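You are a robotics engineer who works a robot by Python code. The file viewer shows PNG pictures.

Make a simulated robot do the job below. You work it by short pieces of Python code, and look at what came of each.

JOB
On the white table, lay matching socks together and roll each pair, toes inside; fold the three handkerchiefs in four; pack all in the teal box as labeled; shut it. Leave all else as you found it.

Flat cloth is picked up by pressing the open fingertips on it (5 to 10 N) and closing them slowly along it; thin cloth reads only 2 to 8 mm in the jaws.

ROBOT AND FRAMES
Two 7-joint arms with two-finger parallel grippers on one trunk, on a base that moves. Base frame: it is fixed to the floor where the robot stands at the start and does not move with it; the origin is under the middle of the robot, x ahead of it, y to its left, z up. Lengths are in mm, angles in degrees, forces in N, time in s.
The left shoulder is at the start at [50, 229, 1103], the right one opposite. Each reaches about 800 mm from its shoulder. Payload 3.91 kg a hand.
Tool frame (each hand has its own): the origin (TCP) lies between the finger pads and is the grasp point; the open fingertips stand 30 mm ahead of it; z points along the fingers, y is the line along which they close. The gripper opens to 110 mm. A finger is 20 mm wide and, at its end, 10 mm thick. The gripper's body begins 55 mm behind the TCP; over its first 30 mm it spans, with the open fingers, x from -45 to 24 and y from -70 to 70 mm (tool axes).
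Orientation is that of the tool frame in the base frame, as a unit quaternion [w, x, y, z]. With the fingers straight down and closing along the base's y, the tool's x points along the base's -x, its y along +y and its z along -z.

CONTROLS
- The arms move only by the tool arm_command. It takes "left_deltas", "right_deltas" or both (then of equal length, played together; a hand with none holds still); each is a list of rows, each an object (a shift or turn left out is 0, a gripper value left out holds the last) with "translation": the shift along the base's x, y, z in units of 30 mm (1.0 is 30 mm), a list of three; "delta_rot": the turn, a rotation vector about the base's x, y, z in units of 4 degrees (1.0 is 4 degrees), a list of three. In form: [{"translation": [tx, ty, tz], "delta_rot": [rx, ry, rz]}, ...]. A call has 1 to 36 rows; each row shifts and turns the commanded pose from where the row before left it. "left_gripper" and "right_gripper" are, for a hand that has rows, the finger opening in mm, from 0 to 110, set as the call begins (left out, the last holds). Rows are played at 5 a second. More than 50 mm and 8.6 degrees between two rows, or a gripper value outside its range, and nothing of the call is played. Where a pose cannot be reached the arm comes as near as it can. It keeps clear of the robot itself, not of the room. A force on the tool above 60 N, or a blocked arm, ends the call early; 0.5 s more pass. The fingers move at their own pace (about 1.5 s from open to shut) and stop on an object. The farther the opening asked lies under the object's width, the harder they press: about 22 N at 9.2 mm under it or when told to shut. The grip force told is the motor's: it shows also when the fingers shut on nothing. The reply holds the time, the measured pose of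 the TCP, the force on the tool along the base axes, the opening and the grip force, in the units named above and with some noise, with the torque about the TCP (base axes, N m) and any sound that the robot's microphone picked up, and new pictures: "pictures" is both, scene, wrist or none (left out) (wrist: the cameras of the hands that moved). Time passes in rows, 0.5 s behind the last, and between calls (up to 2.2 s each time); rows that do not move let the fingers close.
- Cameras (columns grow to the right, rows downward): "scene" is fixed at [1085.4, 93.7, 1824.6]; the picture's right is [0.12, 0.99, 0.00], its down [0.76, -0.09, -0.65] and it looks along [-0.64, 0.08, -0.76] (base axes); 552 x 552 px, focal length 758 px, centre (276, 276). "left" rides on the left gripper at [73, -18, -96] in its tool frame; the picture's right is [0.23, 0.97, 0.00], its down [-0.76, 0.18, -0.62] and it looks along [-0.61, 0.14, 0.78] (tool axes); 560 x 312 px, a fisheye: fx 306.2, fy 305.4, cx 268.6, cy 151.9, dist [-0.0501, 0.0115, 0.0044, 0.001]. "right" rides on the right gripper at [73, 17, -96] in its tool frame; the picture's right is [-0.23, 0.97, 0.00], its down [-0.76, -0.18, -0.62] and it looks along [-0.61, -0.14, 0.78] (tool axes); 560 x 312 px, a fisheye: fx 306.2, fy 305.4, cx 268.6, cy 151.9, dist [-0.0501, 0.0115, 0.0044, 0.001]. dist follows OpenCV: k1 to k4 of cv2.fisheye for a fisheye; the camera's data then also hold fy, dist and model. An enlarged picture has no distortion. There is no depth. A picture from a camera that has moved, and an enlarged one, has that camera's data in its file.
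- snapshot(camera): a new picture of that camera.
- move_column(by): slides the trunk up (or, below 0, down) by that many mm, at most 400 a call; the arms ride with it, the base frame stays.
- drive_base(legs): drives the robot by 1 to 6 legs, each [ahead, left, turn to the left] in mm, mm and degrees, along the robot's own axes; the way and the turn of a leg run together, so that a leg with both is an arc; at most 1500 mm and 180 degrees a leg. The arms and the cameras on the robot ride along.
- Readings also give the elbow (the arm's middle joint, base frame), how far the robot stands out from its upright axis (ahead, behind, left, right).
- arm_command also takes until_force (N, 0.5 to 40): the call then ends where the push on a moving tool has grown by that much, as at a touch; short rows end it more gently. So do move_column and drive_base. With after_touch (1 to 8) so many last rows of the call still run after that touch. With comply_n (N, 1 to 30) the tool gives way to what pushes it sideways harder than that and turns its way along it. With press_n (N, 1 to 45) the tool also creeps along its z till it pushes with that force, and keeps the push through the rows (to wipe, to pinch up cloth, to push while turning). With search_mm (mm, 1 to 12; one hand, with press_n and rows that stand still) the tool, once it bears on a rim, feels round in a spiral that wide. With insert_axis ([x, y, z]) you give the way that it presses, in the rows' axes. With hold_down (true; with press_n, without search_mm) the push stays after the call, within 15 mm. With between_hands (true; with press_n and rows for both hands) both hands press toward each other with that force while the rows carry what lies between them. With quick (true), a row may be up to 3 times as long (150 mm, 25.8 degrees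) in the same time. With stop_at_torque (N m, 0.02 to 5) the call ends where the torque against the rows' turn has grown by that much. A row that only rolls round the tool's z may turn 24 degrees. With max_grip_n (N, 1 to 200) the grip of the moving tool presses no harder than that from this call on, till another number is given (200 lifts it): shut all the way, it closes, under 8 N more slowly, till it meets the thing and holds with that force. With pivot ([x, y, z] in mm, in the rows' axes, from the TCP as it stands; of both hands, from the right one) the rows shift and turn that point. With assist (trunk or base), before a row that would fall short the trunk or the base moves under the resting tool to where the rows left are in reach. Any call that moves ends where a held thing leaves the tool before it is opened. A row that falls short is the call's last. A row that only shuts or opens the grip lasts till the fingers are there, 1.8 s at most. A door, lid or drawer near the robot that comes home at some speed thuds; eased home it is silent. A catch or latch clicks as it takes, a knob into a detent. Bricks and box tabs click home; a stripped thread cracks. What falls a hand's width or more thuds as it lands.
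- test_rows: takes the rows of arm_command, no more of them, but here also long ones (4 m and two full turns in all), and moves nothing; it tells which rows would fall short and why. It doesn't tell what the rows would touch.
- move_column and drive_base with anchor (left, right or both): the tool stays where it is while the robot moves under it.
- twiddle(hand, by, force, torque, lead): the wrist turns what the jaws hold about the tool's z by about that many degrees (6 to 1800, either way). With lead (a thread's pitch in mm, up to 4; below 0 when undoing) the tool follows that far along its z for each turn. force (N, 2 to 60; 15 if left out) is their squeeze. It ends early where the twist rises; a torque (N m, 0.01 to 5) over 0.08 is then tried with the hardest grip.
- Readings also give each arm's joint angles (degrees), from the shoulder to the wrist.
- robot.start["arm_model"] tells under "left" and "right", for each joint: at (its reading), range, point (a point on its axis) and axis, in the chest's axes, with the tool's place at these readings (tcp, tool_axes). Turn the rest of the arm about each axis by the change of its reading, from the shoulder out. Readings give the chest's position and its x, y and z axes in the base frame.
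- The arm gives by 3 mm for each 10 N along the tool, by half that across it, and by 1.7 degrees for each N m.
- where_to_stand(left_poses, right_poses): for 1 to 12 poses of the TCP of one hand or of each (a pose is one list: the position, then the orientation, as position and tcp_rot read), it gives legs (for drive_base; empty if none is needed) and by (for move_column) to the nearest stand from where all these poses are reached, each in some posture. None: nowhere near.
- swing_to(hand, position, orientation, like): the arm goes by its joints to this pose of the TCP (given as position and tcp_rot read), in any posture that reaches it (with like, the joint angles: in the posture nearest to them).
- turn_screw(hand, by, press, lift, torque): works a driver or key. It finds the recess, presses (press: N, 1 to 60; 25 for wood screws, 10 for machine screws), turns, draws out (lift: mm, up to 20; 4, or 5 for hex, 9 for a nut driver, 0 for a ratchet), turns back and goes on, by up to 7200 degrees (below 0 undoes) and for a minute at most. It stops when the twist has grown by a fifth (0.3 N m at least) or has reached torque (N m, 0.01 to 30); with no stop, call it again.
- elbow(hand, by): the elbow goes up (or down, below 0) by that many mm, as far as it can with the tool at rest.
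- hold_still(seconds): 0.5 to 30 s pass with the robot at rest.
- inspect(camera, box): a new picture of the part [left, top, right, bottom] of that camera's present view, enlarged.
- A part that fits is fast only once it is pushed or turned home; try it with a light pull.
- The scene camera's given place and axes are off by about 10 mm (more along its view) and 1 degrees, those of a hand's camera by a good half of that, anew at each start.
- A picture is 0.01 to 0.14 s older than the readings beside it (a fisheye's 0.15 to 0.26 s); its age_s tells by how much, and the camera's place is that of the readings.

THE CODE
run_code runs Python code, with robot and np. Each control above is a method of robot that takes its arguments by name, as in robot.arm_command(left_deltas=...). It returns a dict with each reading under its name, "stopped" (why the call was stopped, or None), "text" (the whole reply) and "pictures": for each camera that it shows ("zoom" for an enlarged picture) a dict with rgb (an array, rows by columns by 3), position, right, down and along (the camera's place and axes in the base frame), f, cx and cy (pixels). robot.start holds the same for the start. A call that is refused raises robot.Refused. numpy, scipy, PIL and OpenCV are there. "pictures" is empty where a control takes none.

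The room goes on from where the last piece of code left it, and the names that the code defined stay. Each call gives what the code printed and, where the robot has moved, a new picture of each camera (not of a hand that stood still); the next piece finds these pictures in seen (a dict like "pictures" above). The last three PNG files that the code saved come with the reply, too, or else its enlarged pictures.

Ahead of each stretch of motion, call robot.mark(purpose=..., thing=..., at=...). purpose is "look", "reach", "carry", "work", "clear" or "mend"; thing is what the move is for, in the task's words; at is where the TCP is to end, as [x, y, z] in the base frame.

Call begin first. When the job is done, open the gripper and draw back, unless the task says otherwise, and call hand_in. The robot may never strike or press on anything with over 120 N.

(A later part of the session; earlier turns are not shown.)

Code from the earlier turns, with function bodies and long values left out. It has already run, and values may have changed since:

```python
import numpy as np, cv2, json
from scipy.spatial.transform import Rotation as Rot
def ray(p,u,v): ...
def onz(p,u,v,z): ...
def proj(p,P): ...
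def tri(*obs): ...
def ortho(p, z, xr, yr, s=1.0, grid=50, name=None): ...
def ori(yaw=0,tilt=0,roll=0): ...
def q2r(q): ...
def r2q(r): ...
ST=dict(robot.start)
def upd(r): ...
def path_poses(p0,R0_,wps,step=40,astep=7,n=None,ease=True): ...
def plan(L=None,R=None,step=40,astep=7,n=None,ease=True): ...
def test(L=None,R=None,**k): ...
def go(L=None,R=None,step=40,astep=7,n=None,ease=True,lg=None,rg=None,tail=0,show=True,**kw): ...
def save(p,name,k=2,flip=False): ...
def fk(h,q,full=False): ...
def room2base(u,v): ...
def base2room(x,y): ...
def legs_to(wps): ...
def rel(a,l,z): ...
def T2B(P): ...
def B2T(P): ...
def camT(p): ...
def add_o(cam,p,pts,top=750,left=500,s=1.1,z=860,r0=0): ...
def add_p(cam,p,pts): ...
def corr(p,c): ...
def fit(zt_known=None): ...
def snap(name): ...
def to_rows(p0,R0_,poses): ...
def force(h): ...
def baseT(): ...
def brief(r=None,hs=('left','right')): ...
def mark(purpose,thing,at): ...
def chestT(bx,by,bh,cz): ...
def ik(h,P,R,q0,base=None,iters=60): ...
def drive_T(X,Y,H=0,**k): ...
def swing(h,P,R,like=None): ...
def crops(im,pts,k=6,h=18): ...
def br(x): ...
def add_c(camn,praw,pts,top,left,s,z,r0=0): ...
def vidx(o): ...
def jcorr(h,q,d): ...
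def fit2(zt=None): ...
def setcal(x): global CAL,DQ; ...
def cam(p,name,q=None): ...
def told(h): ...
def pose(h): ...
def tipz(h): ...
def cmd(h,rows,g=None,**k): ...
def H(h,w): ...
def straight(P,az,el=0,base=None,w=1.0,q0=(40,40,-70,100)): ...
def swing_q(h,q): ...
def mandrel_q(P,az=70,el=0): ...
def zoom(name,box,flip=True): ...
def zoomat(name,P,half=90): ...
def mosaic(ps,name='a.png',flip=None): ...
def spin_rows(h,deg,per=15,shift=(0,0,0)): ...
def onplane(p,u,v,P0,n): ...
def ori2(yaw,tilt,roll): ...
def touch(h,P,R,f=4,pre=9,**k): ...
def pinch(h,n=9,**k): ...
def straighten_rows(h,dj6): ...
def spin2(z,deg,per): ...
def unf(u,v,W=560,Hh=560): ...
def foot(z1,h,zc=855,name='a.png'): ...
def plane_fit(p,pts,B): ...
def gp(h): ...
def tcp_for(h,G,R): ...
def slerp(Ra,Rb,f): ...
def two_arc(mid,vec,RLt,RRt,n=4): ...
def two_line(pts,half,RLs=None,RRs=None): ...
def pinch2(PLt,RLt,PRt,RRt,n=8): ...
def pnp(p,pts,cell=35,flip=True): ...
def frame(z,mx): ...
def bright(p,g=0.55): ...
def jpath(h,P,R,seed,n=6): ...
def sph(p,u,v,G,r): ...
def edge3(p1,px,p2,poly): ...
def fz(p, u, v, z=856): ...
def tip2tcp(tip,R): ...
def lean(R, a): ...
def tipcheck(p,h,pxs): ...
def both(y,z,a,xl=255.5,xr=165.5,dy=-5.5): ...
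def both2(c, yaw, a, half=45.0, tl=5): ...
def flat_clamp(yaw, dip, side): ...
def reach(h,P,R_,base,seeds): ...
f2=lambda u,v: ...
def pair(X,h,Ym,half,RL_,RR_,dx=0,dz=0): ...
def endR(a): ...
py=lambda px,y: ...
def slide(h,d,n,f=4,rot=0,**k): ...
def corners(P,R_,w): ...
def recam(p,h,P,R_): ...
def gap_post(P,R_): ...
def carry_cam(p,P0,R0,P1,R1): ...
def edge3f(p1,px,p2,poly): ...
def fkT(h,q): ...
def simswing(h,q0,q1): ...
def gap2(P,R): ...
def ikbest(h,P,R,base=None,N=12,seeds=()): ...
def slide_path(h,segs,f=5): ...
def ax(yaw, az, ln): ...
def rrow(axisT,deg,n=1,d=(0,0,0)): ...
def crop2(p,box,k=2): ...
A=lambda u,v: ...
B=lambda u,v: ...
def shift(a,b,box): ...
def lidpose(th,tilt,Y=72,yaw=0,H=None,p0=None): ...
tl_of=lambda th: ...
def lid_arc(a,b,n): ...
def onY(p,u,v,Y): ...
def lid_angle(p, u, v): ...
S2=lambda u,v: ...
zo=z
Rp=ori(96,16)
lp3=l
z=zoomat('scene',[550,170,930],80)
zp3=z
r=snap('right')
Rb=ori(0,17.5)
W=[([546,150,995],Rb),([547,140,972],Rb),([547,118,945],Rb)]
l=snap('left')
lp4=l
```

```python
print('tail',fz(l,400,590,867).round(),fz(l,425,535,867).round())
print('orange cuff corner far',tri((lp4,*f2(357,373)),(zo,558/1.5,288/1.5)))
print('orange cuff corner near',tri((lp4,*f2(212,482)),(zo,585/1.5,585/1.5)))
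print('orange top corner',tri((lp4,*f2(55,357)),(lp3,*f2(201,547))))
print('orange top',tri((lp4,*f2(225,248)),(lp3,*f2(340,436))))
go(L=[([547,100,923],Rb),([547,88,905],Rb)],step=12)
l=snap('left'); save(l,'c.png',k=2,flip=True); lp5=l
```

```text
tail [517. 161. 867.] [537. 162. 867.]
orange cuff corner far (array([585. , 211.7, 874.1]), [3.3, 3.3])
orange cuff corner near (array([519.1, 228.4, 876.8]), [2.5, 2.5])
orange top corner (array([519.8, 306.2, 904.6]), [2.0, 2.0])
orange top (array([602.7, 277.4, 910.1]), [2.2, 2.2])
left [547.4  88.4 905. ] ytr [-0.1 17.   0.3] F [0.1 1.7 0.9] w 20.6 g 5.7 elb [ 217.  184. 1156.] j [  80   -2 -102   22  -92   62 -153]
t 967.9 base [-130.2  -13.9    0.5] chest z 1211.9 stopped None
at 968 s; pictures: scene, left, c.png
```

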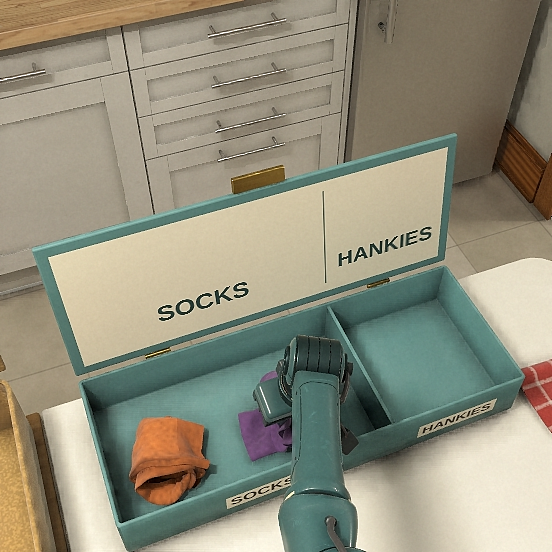

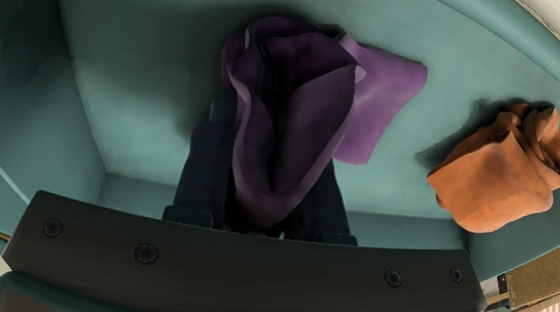

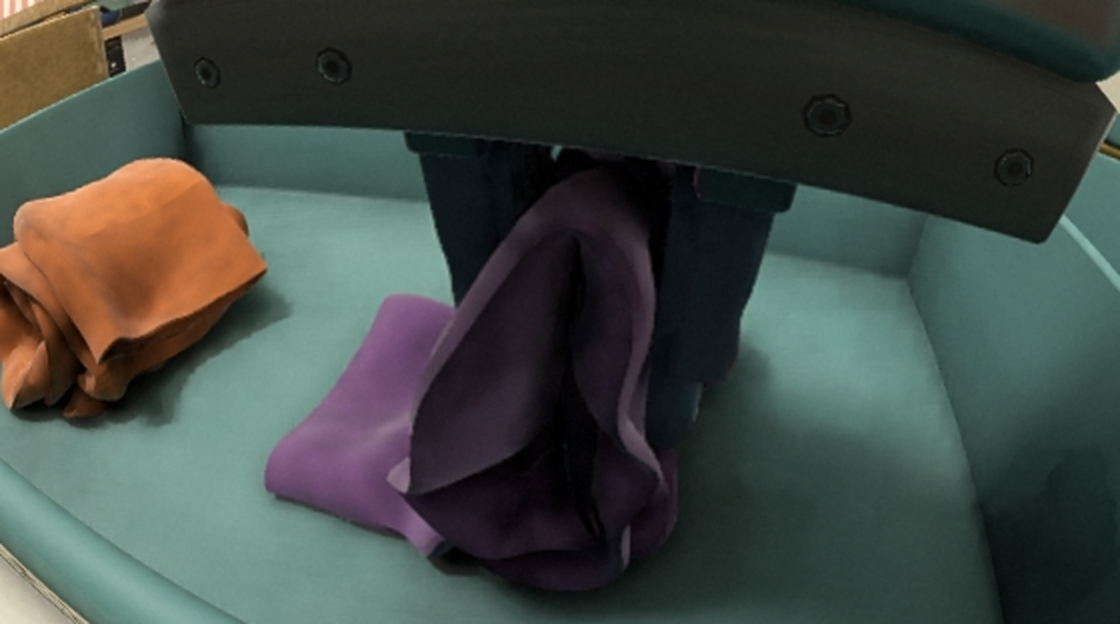

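```python
mark('clear','purple sock roll',[547,138,914])
go(L=[([547,138,914],Rb)],n=6,ease=False,lg=100,tail=1)
l=snap('left'); save(l,'c.png',k=2,flip=True); lp6=l
z=zoomat('scene',[550,130,890],60); save(z,'b.png',k=1.5)
```

```text
left [546.7 138.1 914.4] ytr [ 0.1 17.5 -0.1] F [0.  1.  0.1] w 100.2 g 0.3 elb [ 219.  243. 1167.] j [  82    8 -102   35  -92   61 -151]
t 969.6 base [-130.1  -14.     0.5] chest z 1211.9 stopped None
at 970 s; pictures: scene, left, c.png, b.png
```

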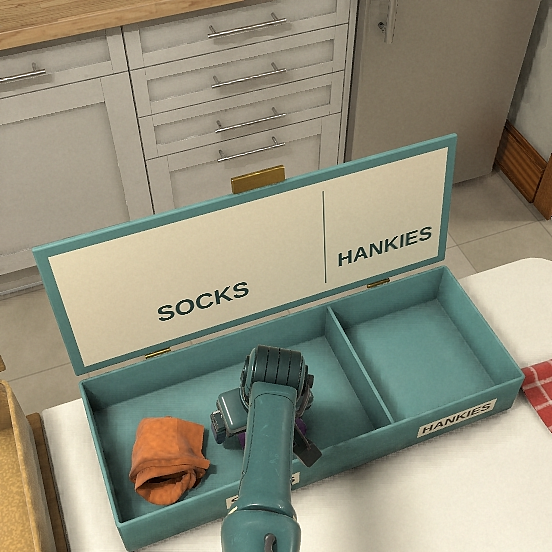

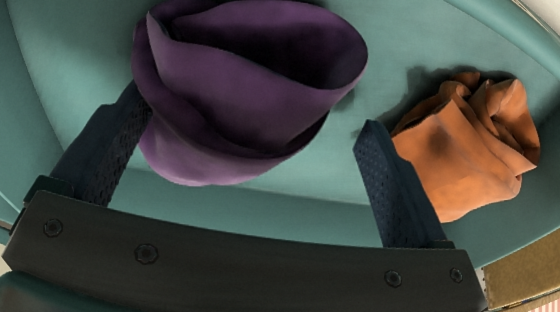

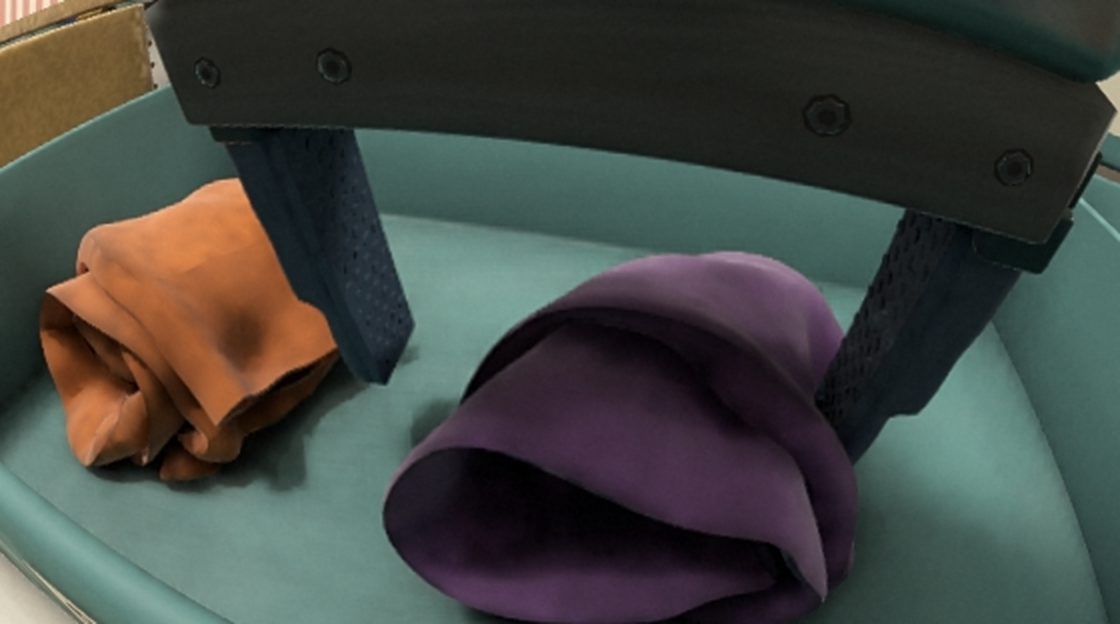

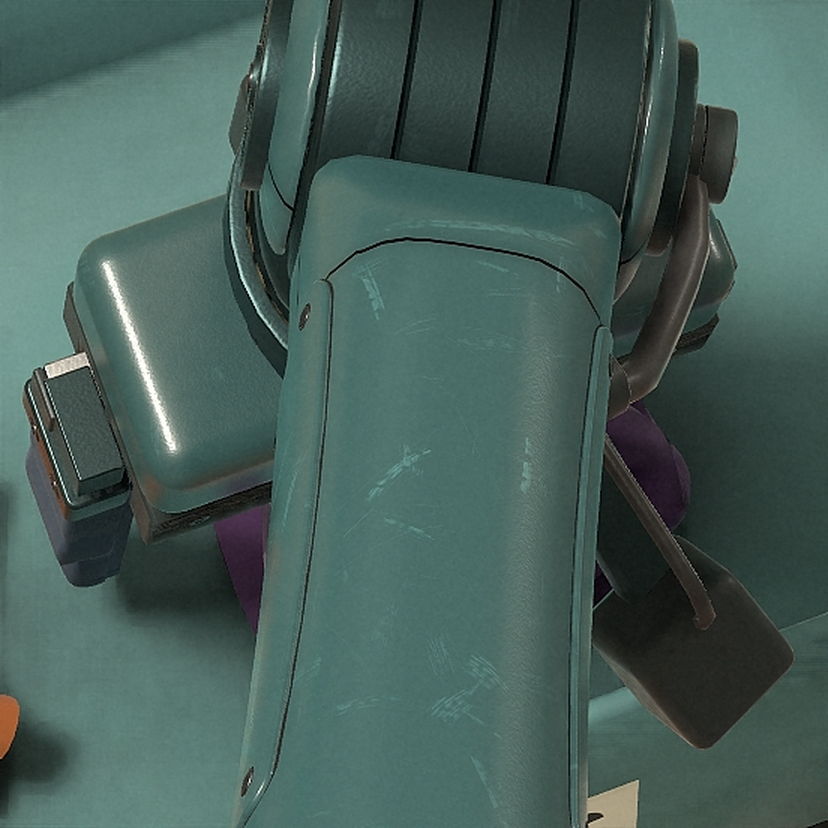

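```python
def predcam(pc,h,P,R):
    P0,R0=pose(h); D=R*R0.inv(); q=dict(pc)
    q['position']=np.array(P,float)+D.apply(np.array(pc['position'])-P0)
    for k in('right','down','along'): q[k]=D.apply(np.array(pc[k]))
    return q
pts={'fl':(462,-14,865),'fr':(462,-204,865),'bl':(667,-14,865),'br':(667,-204,865),'mid':(560,-110,870),'hi':(550,-110,1000),'purple':(550,125,890)}
for P,R in [([480,170,1060],lean(ori(0,10),-35)),([470,190,1070],lean(ori(0,5),-40)),([450,170,1080],ori(-20,5)),([470,160,1070],lean(ori(0,0),-30))]:
    q=predcam(l,'left',P,R); print(P,'cam',q['position'].round())
    print({k:tuple(((np.array([559,311])-proj(q,v))*2).round().astype(int)) for k,v in pts.items()})
    qq,e,el=ik('left',P,R,ST['left_joint angles']); print(qq.round(),round(e,1),el.round())
```

```text
[480, 170, 1060] cam [ 392.  205. 1135.]
{'fl': (np.int64(632), np.int64(714)), 'fr': (np.int64(820), np.int64(760)), 'bl': (np.int64(686), np.int64(437)), 'br': (np.int64(833), np.int64(537)), 'mid': (np.int64(765), np.int64(614)), 'hi': (np.int64(931), np.int64(572)), 'purple': (np.int64(489), np.int64(457))}
[  87.   39.  -84.   66.  -66.   68. -155.] 0.0 [ 171.  395. 1201.]
[470, 190, 1070] cam [ 389.  236. 1147.]
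{'fl': (np.int64(617), np.int64(664)), 'fr': (np.int64(782), np.int64(713)), 'bl': (np.int64(671), np.int64(402)), 'br': (np.int64(803), np.int64(502)), 'mid': (np.int64(738), np.int64(574)), 'hi': (np.int64(894), np.int64(549)), 'purple': (np.int64(496), np.int64(425))}
[  86.   40.  -82.   62.  -60.   75. -161.] 0.1 [ 167.  401. 1198.]
[450, 170, 1080] cam [ 369.  184. 1169.]
{'fl': (np.int64(894), np.int64(535)), 'fr': (np.int64(1083), np.int64(470)), 'bl': (np.int64(790), np.int64(289)), 'br': (np.int64(970), np.int64(278)), 'mid': (np.int64(952), np.int64(380)), 'hi': (np.int64(1045), np.int64(254)), 'purple': (np.int64(643), np.int64(419))}
[ 101.   29.  -99.   71.  -82.   86. -160.] 0.1 [ 192.  353. 1263.]
[470, 160, 1070] cam [ 397.  195. 1160.]
{'fl': (np.int64(668), np.int64(628)), 'fr': (np.int64(858), np.int64(670)), 'bl': (np.int64(714), np.int64(351)), 'br': (np.int64(870), np.int64(444)), 'mid': (np.int64(800), np.int64(524)), 'hi': (np.int64(954), np.int64(485)), 'purple': (np.int64(514), np.int64(390))}
[  90.   32.  -86.   58.  -65.   81. -156.] 0.0 [ 191.  364. 1215.]
at 970 s; pictures: none, as the robot has not moved
```

```python
Rrest=lean(ori(0,0),-26); Prest=[425,215,1075]
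W=[([546,130,920],Rb),([530,130,985],Rb),([485,160,1045],lean(ori(0,10),-10)),(Prest,Rrest)]
test(L=W)
mark('clear','purple sock roll',Prest)
go(L=W,step=30,astep=5)
l=snap('left'); save(l,'c.png',k=2,flip=True); lp7=l
z=zoomat('scene',[550,170,890],80); save(z,'b.png',k=1.5)
```

```text
9 rows: every row is in reach
left [ 425.2  213.3 1077. ] ytr [ -0.    1.1 -26.6] F [0.6 0.8 0. ] w 100.2 g 0.0 elb [ 149.  416. 1228.] j [  94   44  -90   72  -66   81 -154]
t 972.9 base [-130.1  -14.     0.5] chest z 1211.8 stopped None
at 973 s; pictures: scene, left, c.png, b.png
```

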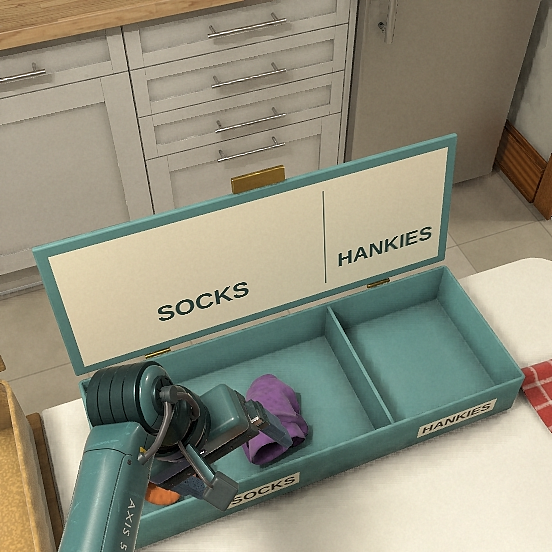

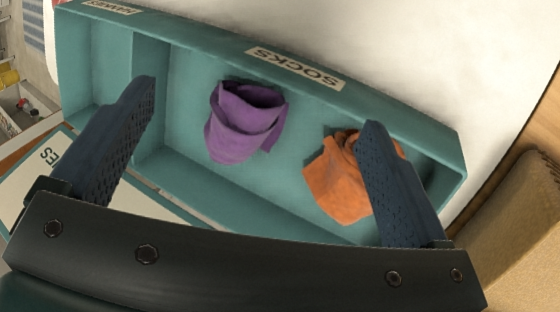

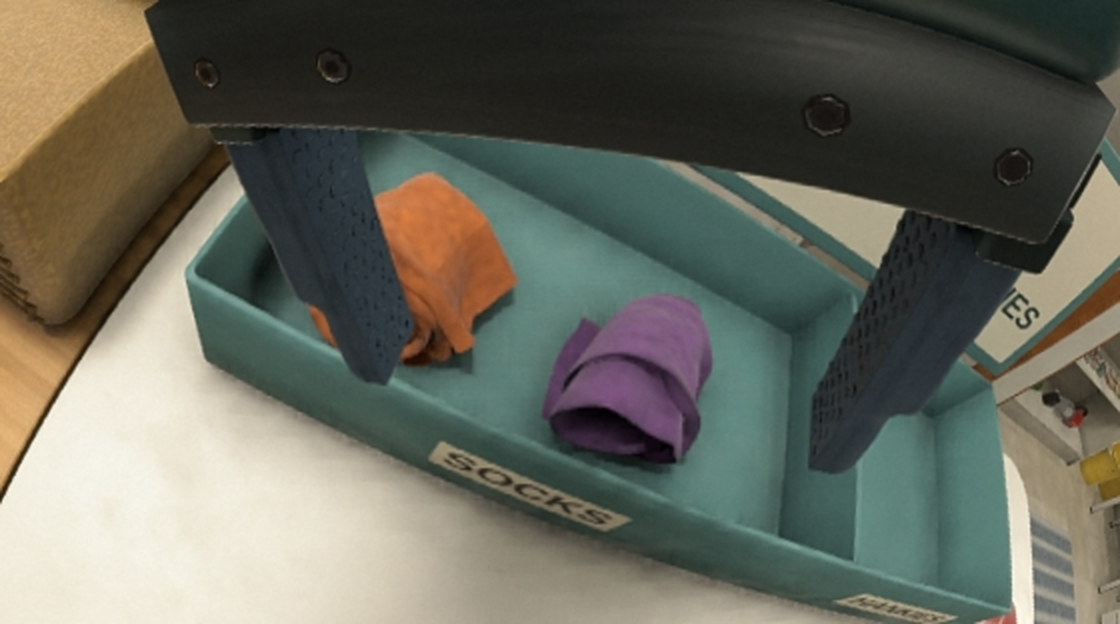

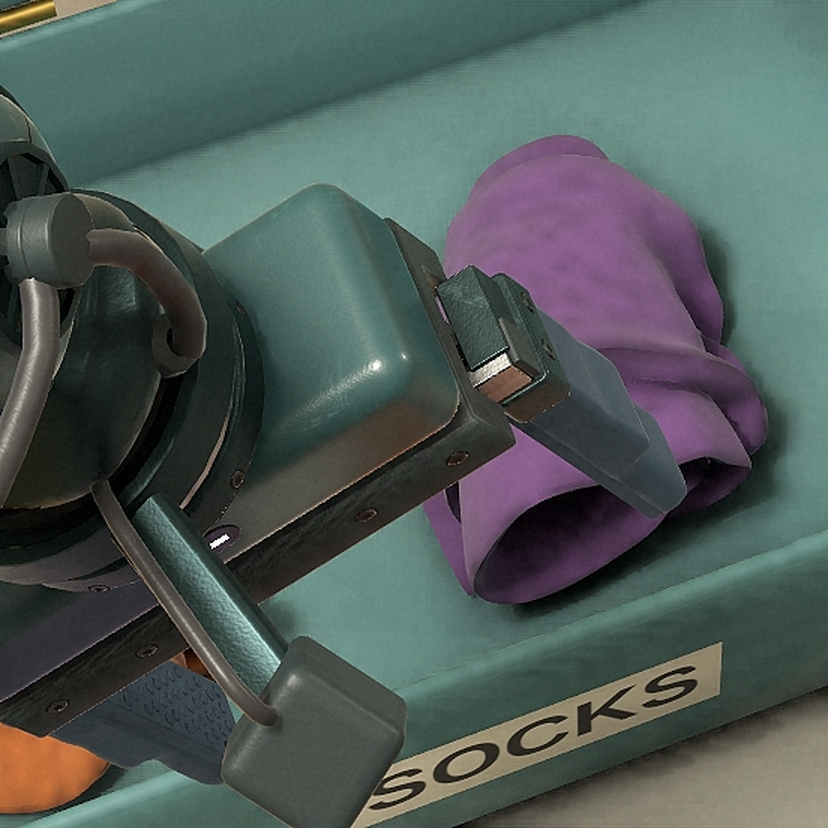

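```python
q0=np.array(ST['right_joint angles'])
def chain(h,poses,q0):
    q=np.array(q0,float)
    P0,R0=poses[0]
    for P,R in poses[1:]:
        for f in np.linspace(0,1,7)[1:]:
            Rm=R0*Rot.from_rotvec((R0.inv()*R).as_rotvec()*f)
            q,e,el=ik(h,np.array(P0)*(1-f)+np.array(P)*f,Rm,q)
        print(np.round(P),q.round().astype(int),round(e,1),el.round()); P0,R0=P,R
    return q
def yz(a): return Rot.from_euler('z',a,degrees=True)
def fwdR(t,s=-1): return Rot.from_euler('y',-t,degrees=True)*ori(90*s,0)
print(fwdR(30).apply([0,0,1]),fwdR(30).apply([1,0,0]),fwdR(30).apply([0,1,0]))
def tp(tip,R): return (tip2tcp(tip,R),R)
for yw in (0,-8):
    print('yaw',yw)
    chain('right',[pose('right'),tp([235,-490,900],yz(yw)*endR(62)),tp([235,-484,877],yz(yw)*endR(70)),tp([235,-447,855],yz(yw)*endR(75)),tp([235,-400,980],endR(40)),tp([350,-280,1080],yz(-45)*endR(40)),tp([560,-110,1080],fwdR(45)),tp([630,-110,975],fwdR(45)),tp([530,-110,885],fwdR(20)),tp([500,-110,875],fwdR(5))],q0)
r=snap('right'); save(r,'a.png',k=2,flip=True); rp0=r
```

```text
[ 0.5  0.  -0.9] [-0.  1. -0.] [0.9 0.  0.5]
yaw 0
[ 235. -516.  914.] [  65   71 -106   44  164  -99  -44] 0.2 [  29. -529. 1158.]
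[ 235. -512.  887.] [  50   60  -90   24  164 -112  -48] 0.2 [  57. -499. 1101.]
[ 235. -476.  863.] [  43   58  -82   28  164 -109  -47] 0.1 [  51. -493. 1082.]
[ 235. -419. 1003.] [ 84  91 -95  96 130 -77  -3] 0.0 [ -59. -553. 1208.]
[ 336. -294. 1103.] [ 94  80 -87 116 100 -56  80] 0.0 [  -1. -543. 1218.]
[ 539. -110. 1101.] [ 95  23 -93  77  55 -66 153] 0.1 [ 215. -343. 1235.]
[ 609. -110.  996.] [ 84  11 -95  48  54 -49 144] 0.0 [ 229. -277. 1177.]
[ 520. -110.  913.] [ 79  13 -94  54  70 -64 137] 0.0 [ 223. -291. 1152.]
[ 497. -110.  905.] [ 78   7 -90  40  81 -76 125] 0.0 [ 226. -259. 1149.]
yaw -8
[ 231. -516.  914.] [ 57  77 -95  53 164 -91 -39] 0.2 [  -3. -540. 1163.]
[ 231. -512.  887.] [  41   68  -77   38  164 -101  -42] 0.2 [  15. -522. 1113.]
[ 231. -476.  863.] [ 32  65 -68  41 164 -99 -42] 0.1 [  10. -514. 1090.]
[ 235. -419. 1003.] [ 65  91 -77  96 130 -77  -3] 0.0 [ -59. -553. 1209.]
[ 336. -294. 1103.] [ 77  79 -68 116  97 -59  81] 0.0 [   2. -543. 1201.]
[ 539. -110. 1101.] [ 85  22 -78  77  46 -73 147] 0.1 [ 216. -340. 1191.]
[ 609. -110.  996.] [ 78  10 -80  48  44 -53 139] 0.0 [ 224. -276. 1150.]
[ 520. -110.  913.] [ 72  13 -79  54  59 -70 133] 0.0 [ 216. -290. 1123.]
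[ 497. -110.  905.] [ 74   7 -77  40  68 -80 123] 0.0 [ 221. -257. 1129.]
at 973 s; pictures: a.png
```

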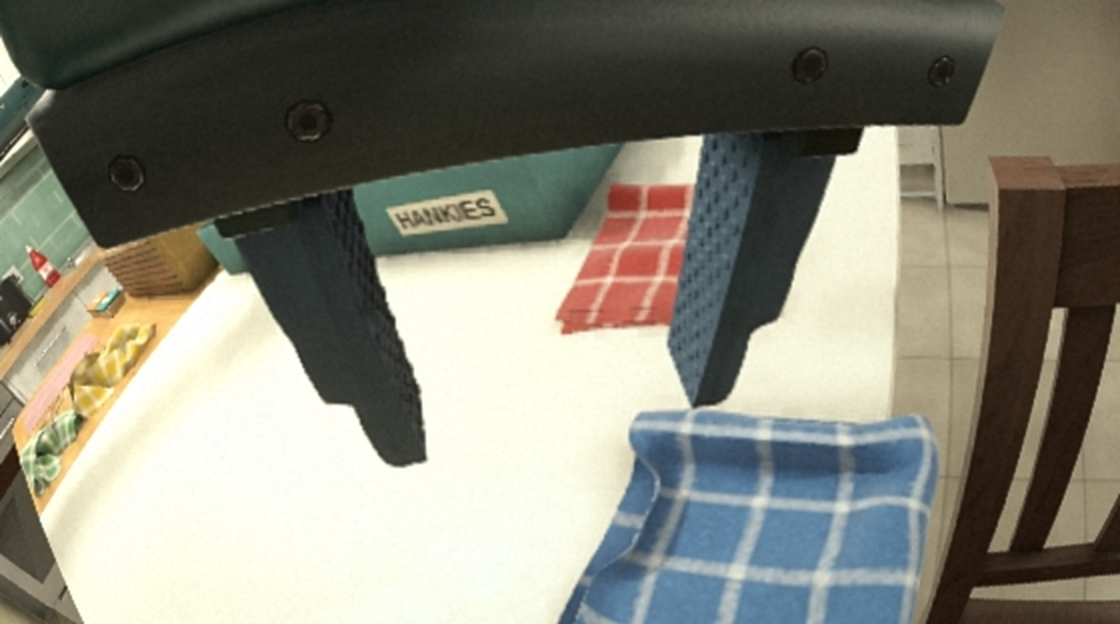

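```python
print('table edge',fz(r,893,300,854).round(),fz(r,893,400,854).round(),fz(r,895,150,854).round())
print('blue',fz(r,925,425,872).round(),fz(r,932,480,860).round(),fz(r,925,600,858).round(),fz(r,635,420,872).round())
for yw,a in [(0,75),(0,68),(-8,72),(-12,72),(-8,65),(0,62)]:
    W=[tp([232,-470,935],yz(yw)*endR(a-25)),tp([232,-488,880],yz(yw)*endR(a-5)),tp([232,-452,855],yz(yw)*endR(a))]
    print(yw,a,end=' '); test(R=W)
    print([round(gap2(*w)) for w in W])
```

```text
table edge [ 393. -443.  854.] [ 327. -446.  854.] [ 546. -446.  854.]
blue [ 302. -462.  872.] [ 283. -467.  860.] [ 232. -471.  858.] [ 296. -331.  872.]
0 75 13 rows: every row is in reach
[101, 100, 100]
0 68 12 rows: every row is in reach
[103, 100, 100]
-8 72 14 rows: every row is in reach
[118, 111, 110]
-12 72 14 rows: every row is in reach
[125, 116, 116]
-8 65 13 rows: every row is in reach
[120, 111, 110]
0 62 12 rows: every row is in reach
[106, 100, 100]
at 973 s; pictures: scene
```

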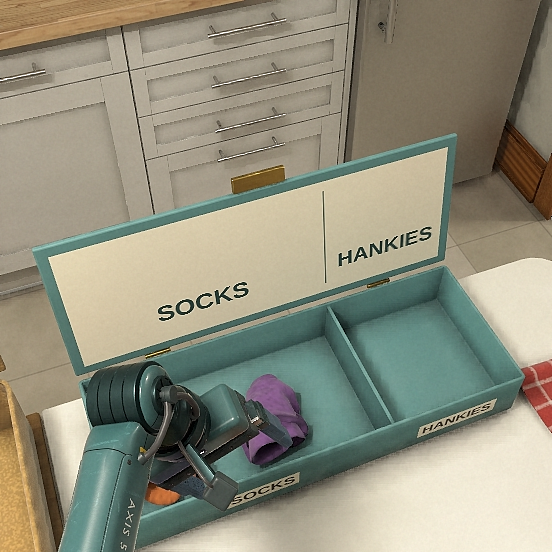

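```python
W=[tp([232,-470,935],yz(-2)*endR(47)),tp([235,-492,878],yz(-2)*endR(68))]
mark('reach','blue handkerchief',tip2tcp([235,-450,855],endR(72)))
go(R=W,rg=60,step=30,astep=6)
r=snap('right'); save(r,'a.png',k=2,flip=True); rp1=r
```

```text
right [ 230.6 -520.4  885.9] ytr [-1.7  0.1 67.9] F [ 2.1 -1.1 -2. ] w 59.8 g 0.1 elb [  48. -502. 1102.] j [  50   60  -89   24  163 -111  -47]
t 976.0 base [-130.1  -14.     0.5] chest z 1211.4 stopped None
at 976 s; pictures: scene, right, a.png
```

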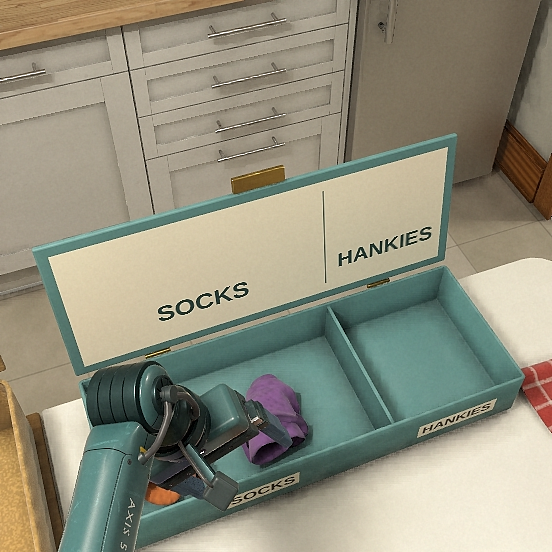

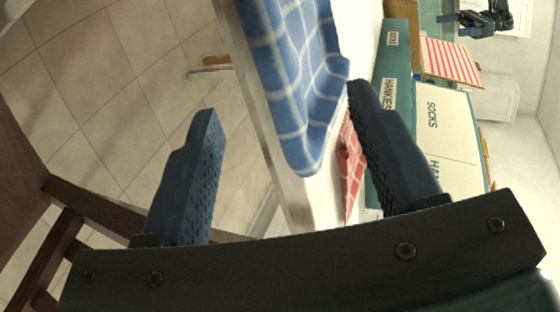

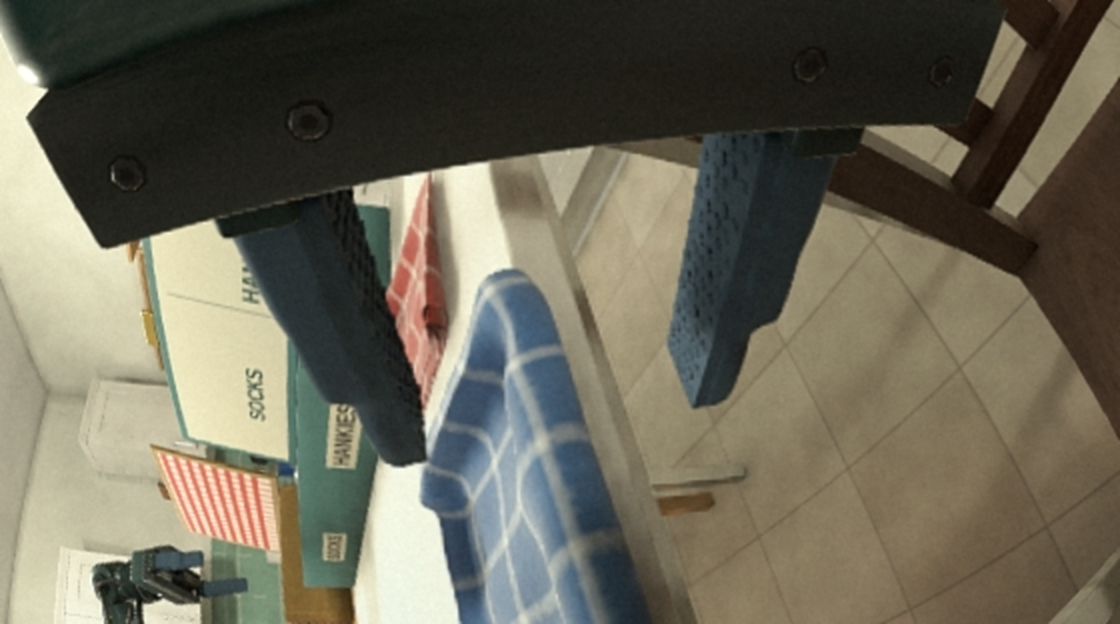

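```python
print('cam',np.round(r['position']))
for u,v in [(490,165),(507,255)]: print('top',fz(r,u,v,854).round())
for u,v in [(538,158),(590,310),(650,490),(695,615)]: print('bot',fz(r,u,v,829).round())
def onY(p,u,v,Y):
    o,d=ray(p,*f2(u,v)); return (o+d*(Y-o[1])/d[1]).round()
for u,v in [(505,270),(545,300),(555,350),(580,435),(622,540),(645,615)]: print('fold',onY(r,u,v,-470))
print(tri((rp0,*f2(918,422)),(rp1,*f2(505,277))))
```

```text
cam [ 155. -601.  934.]
top [ 403. -450.  854.]
top [ 340. -446.  854.]
bot [ 409. -455.  829.]
bot [ 304. -454.  829.]
bot [ 227. -453.  829.]
bot [ 183. -455.  829.]
fold [ 304. -470.  868.]
fold [ 291. -470.  856.]
fold [ 269. -470.  858.]
fold [ 238. -470.  857.]
fold [ 205. -470.  854.]
fold [ 183. -470.  854.]
(array([ 310.3, -459.6,  863.5]), [1.1, 1.1])
at 976 s; pictures: none, as the robot has not moved
```

```python
Rc=yz(-2)*endR(72)
W=[tp([236,-472,862],Rc),tp([237,-454,855],Rc)]
go(R=W,step=12)
r=snap('right'); 
cmd('right',[{}]*5,g=0,max_grip_n=200); brief(hs=('right',))
r2=snap('right'); mosaic([r,r2],'a.png'); save(r2,'b.png',k=2,flip=True)
```

```text
right [ 236.6 -482.8  864.8] ytr [-2.2 -0.1 72.1] F [ 2.2 -1.  -2.1] w 59.8 g 0.1 elb [  39. -499. 1085.] j [  42   59  -76   31  160 -107  -44]
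t 977.2 base [-130.1  -14.     0.5] chest z 1211.3 stopped None
right [ 236.7 -483.1  866.3] ytr [-2.2  0.4 72.4] F [ 2.4 -0.9  1.2] w 2.9 g 22.3 elb [  37. -500. 1086.] j [  42   60  -76   31  160 -107  -44]
t 979.2 base [-130.1  -14.     0.5] chest z 1211.2 stopped None
at 979 s; pictures: scene, right, a.png, b.png
```

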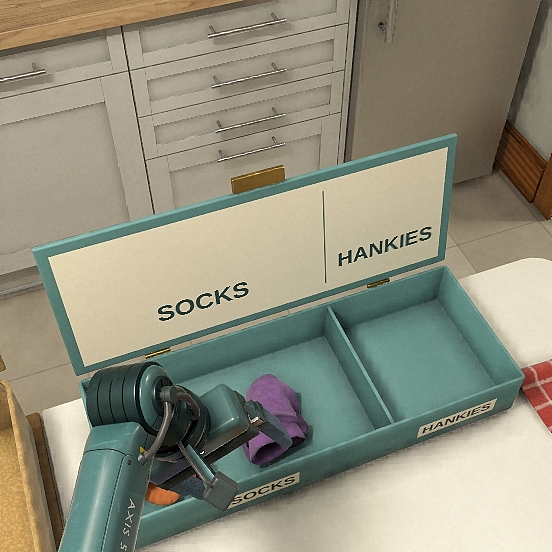

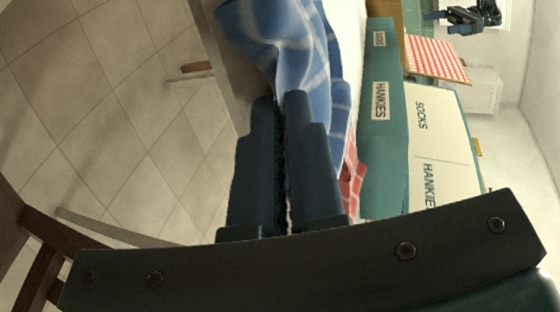

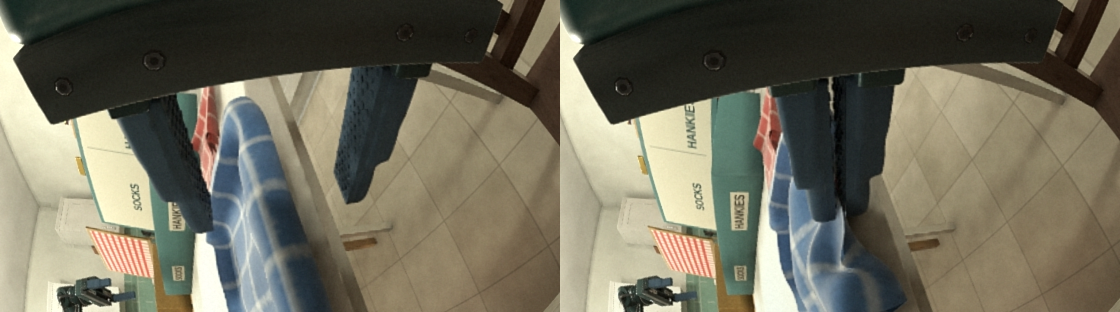

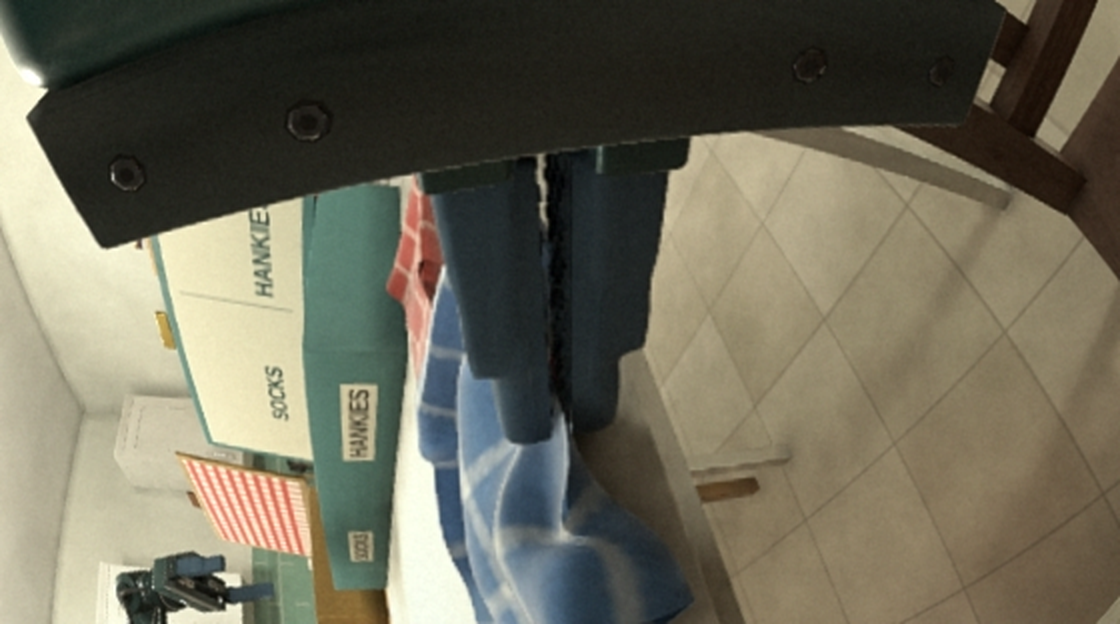

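```python
P,R=pose('right')
z=zoomat('right',P+R.apply([10,0,22]),50); save(z,'a.png',k=1.5,flip=True)
for d in (30,25,20,15,10,5): print(d,((551-proj(z,P+R.apply([10,0,d])))*1.5).round())
```

```text
30 [405. 449.]
25 [404. 407.]
20 [404. 362.]
15 [403. 315.]
10 [402. 264.]
5 [401. 211.]
at 979 s; pictures: a.png
```

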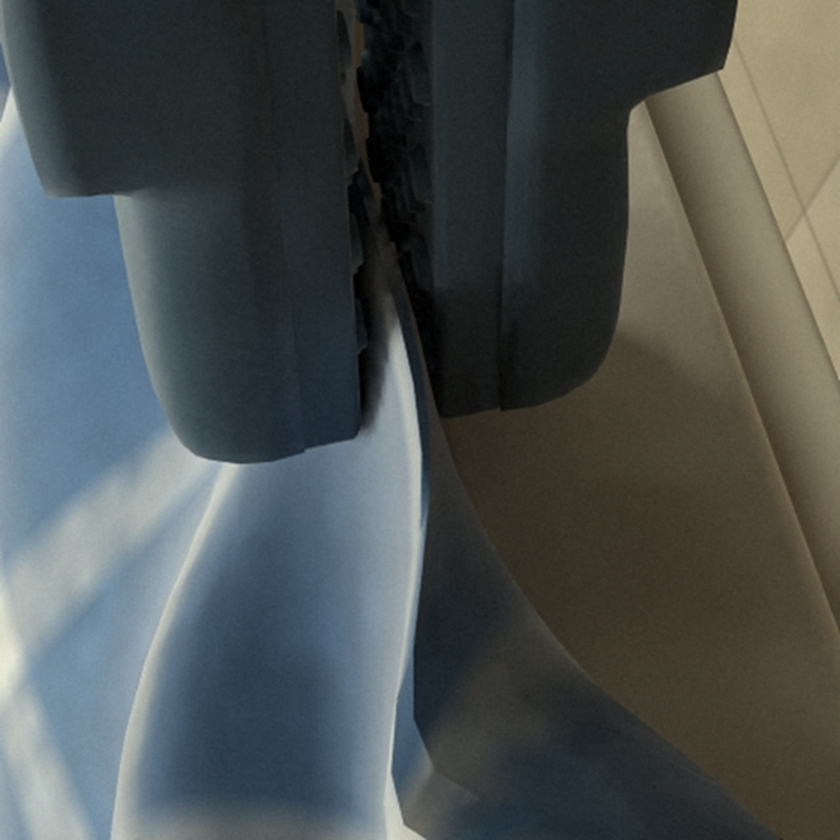

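```python
W1=[tp([237,-452,875],yz(-2)*endR(68)),tp([237,-440,915],yz(-2)*endR(58)),tp([238,-412,965],yz(-2)*endR(45)),tp([245,-375,1010],yz(-5)*endR(38))]
W2=[tp([350,-275,1080],yz(-45)*endR(36)),tp([500,-150,1088],yz(-80)*endR(38)),tp([600,-110,1075],fwdR(42))]
test(R=W1+W2)
mark('carry','blue handkerchief into the HANKIES side',tip2tcp([520,-110,880],fwdR(15)))
go(R=W1,step=18,astep=4)
r=snap('right'); save(r,'a.png',k=2,flip=True)
```

```text
23 rows: every row is in reach
right [ 245.5 -392.7 1035.4] ytr [-5.4 -0.  38.4] F [ 1.5 -0.8 -1.1] w 2.7 g 21.8 elb [ -61. -553. 1209.] j [ 52  90 -57 102 127 -77  11]
t 982.7 base [-130.1  -14.     0.5] chest z 1211.8 stopped None
at 983 s; pictures: scene, right, a.png
```

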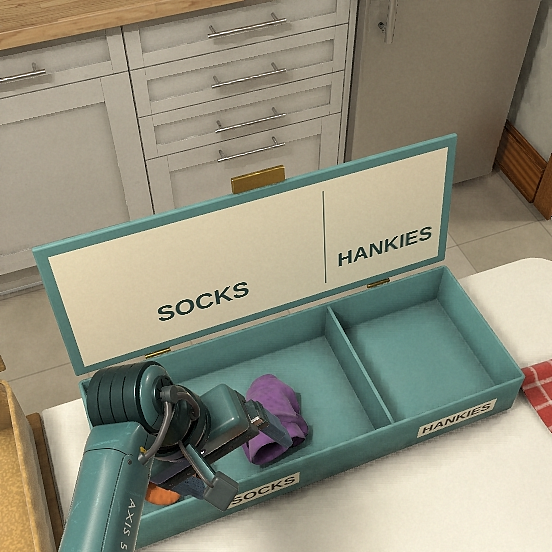

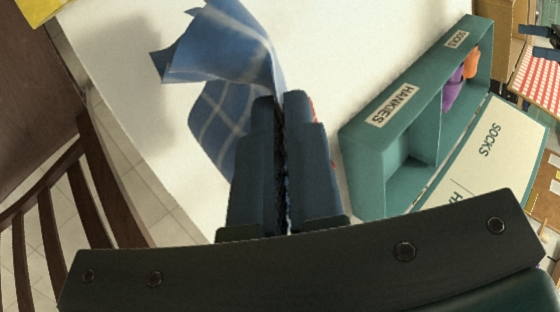

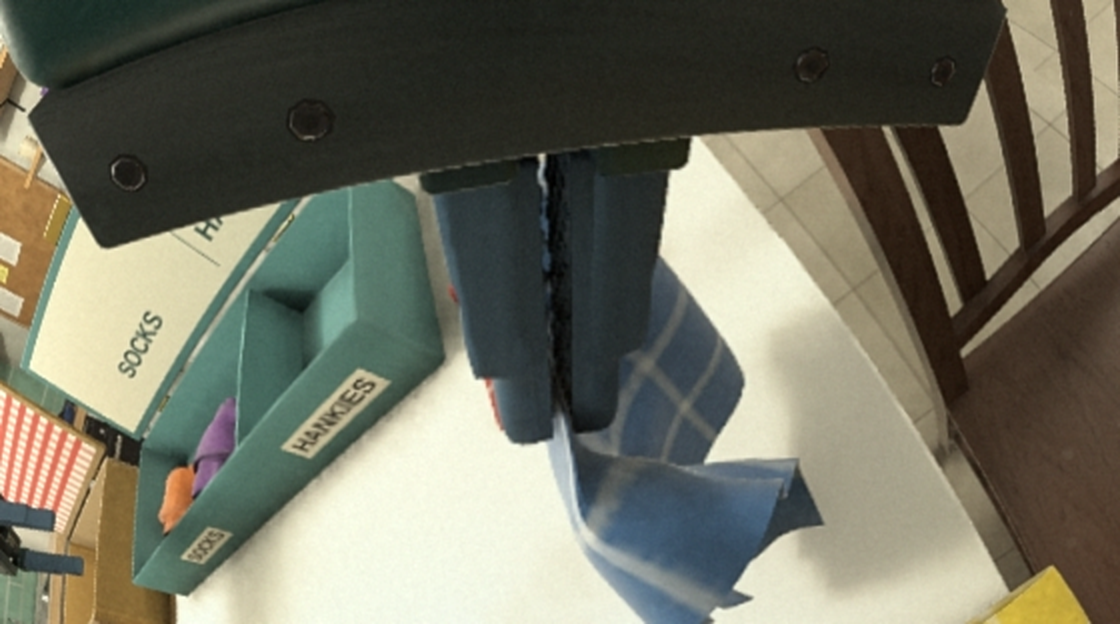

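```python
W2=[tp([350,-275,1075],yz(-45)*endR(32)),tp([490,-150,1082],yz(-80)*endR(28)),tp([585,-110,1060],fwdR(28))]
test(R=W2)
go(R=W2,step=25,astep=5)
r=snap('right'); save(r,'a.png',k=2,flip=True)
z=zoomat('scene',[580,-110,990],70); save(z,'b.png',k=1.5)
l=zoomat('left',[585,-110,1000],70); save(l,'c.png',k=1.5,flip=True)
```

```text
17 rows: every row is in reach
right [ 569.7 -108.4 1085.9] ytr [-89.2  -2.1  29.1] F [ 0.5 -0.4  0. ] w 2.7 g 22.0 elb [ 225. -268. 1196.] j [ 86   8 -68  46  57 -78 125]
t 988.4 base [-130.2  -13.8    0.5] chest z 1211.4 stopped None
at 990 s; pictures: scene, right, a.png, b.png, c.png
```

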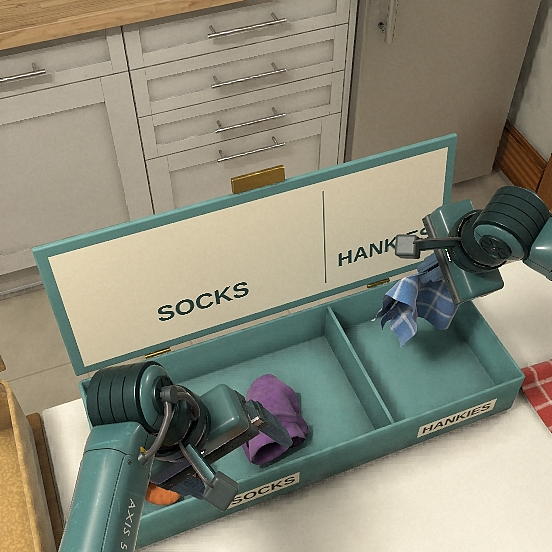

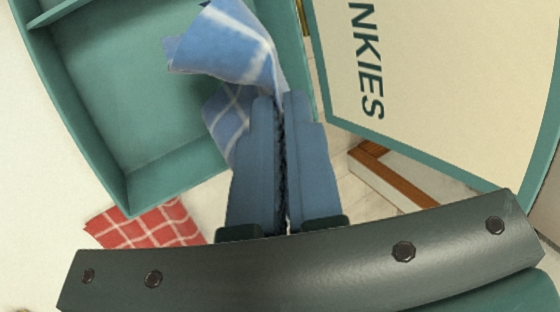

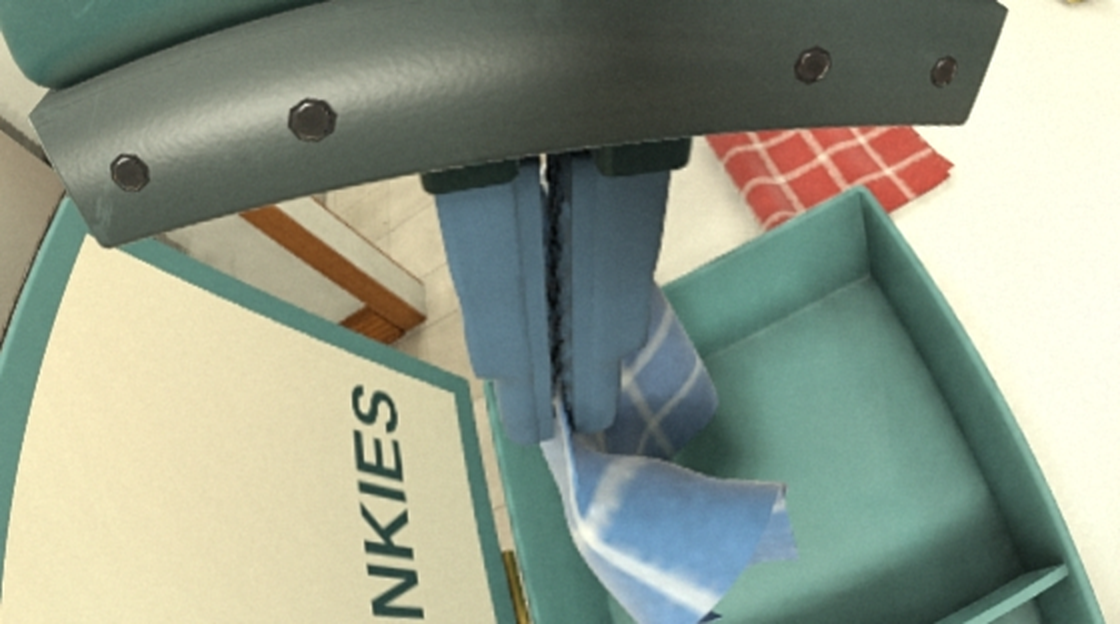

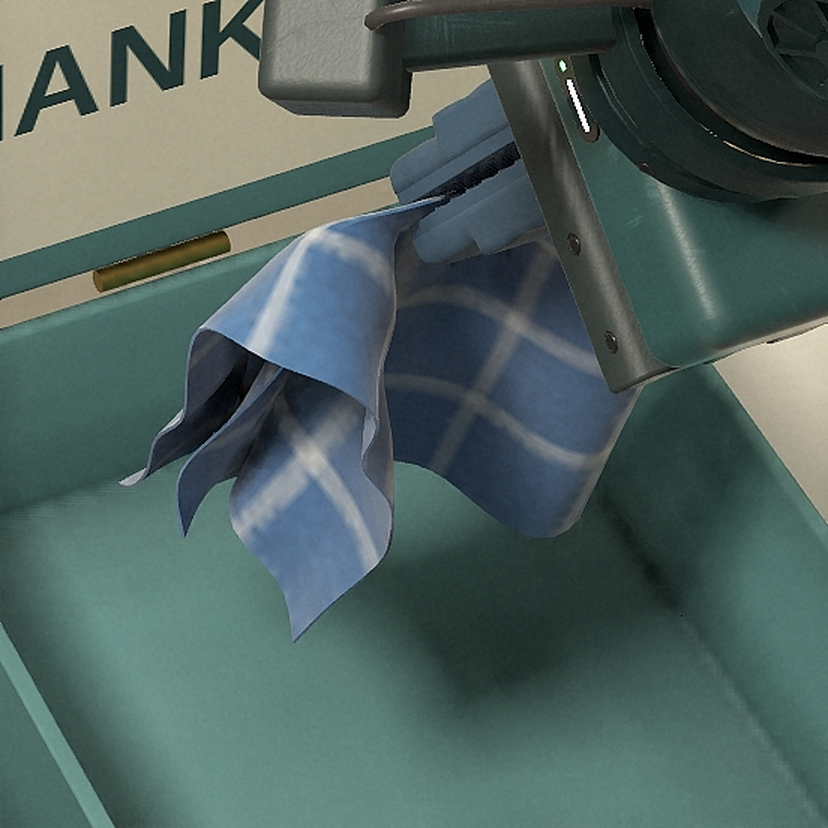

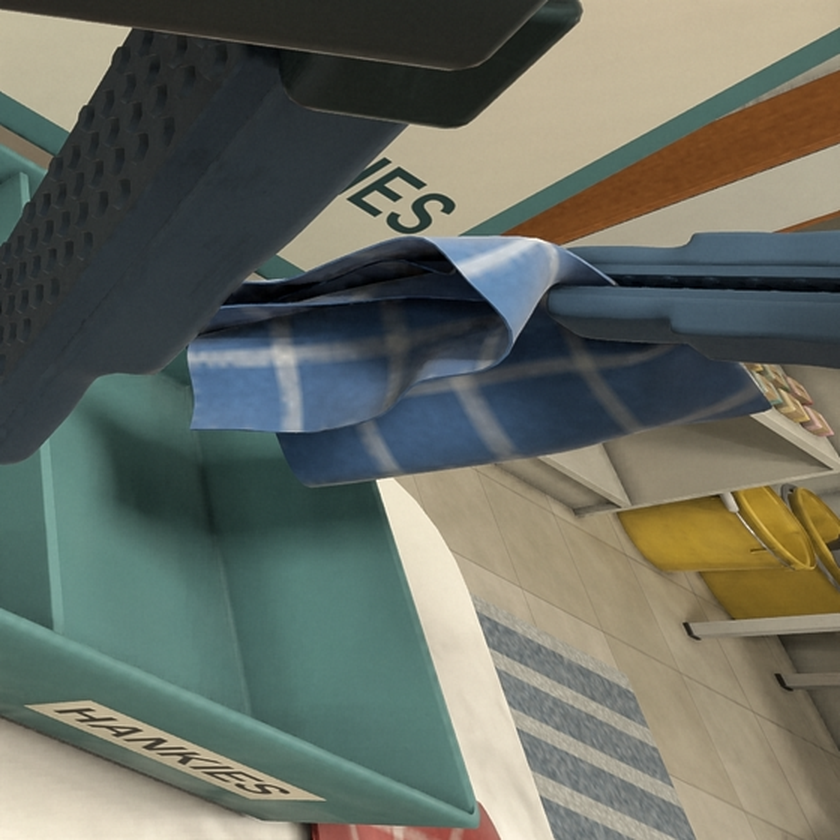

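```python
zs=lambda u,v:(u/1.5,v/1.5)
zl=lambda u,v:(559-u/1.5,559-v/1.5)
print('A',tri((z,*zs(295,640)),(l,*zl(192,428)),(r,*f2(797,560))))
print('D',tri((z,*zs(378,420)),(l,*zl(512,345)),(r,*f2(785,487))))
print('E',tri((z,*zs(555,535)),(l,*zl(310,487)),(r,*f2(717,410))))
print('B',tri((z,*zs(185,535)),(r,*f2(720,617))))
P,R=pose('right'); print('tips',P+R.apply([0,0,30]))
print('tipscene',tri((z,*zs(415,240)),(l,*zl(550,305))))
for nm,uv in dict(divtop=(1065,570),fr=(862,188),frfloor=(868,275)).items(): print(nm,fz(r,*uv,940 if nm!='frfloor' else 862).round())
s=snap('scene')
for nm,uv in dict(fr=(523,374),br=(445,267),divb=(330,307),divf=(392,425)).items(): print(nm,onz(s,*uv,940).round())
print('floor corner',tri((s,438,299),(l,*zl(215,520))))
```

```text
A (array([551.1, -65.8, 965.1]), [3.0, 1.8, 1.5])
D (array([ 540.4,  -65.6, 1063.7]), [4.8, 4.5, 2.2])
E (array([ 557.6, -136.3,  961.7]), [3.6, 1.8, 4.4])
B (array([586. , -56.7, 961.4]), [0.4, 0.4])
tips [ 584.3 -107.3 1059.7]
tipscene (array([ 571.4,  -92. , 1069.8]), [0.7, 0.7])
divtop [460. -14. 940.]
fr [ 454. -211.  940.]
frfloor [ 459. -209.  862.]
fr [ 462. -211.  940.]
br [ 671. -209.  940.]
divb [664. -13. 940.]
divf [457.  -8. 940.]
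floor corner (array([ 608. , -185.3,  902.9]), [30.6, 30.6])
at 990 s; pictures: none, as the robot has not moved
```

```python
YH=-110
D1=[tp([632,YH,1020],fwdR(44)),tp([652,YH,982],fwdR(51)),tp([640,YH,962],fwdR(49)),tp([610,YH,950],fwdR(42)),tp([572,YH,936],fwdR(32))]
D2=[tp([532,YH,912],fwdR(18)),tp([510,YH,890],fwdR(8)),tp([505,YH,877],fwdR(4))]
test(R=D1+D2)
go(R=D1,step=14,astep=4)
r=snap('right'); save(r,'a.png',k=2,flip=True)
z=zoomat('scene',[580,-110,890],70); save(z,'b.png',k=1.5)
```

```text
13 rows: every row is in reach
right [ 555.2 -109.7  961.6] ytr [-90.1  -0.   31.7] F [ 0.7 -0.3  0.1] w 2.7 g 22.0 elb [ 213. -285. 1131.] j [ 74  12 -75  54  49 -67 134]
t 993.5 base [-130.1  -14.     0.5] chest z 1211.6 stopped None
at 994 s; pictures: scene, right, a.png, b.png
```

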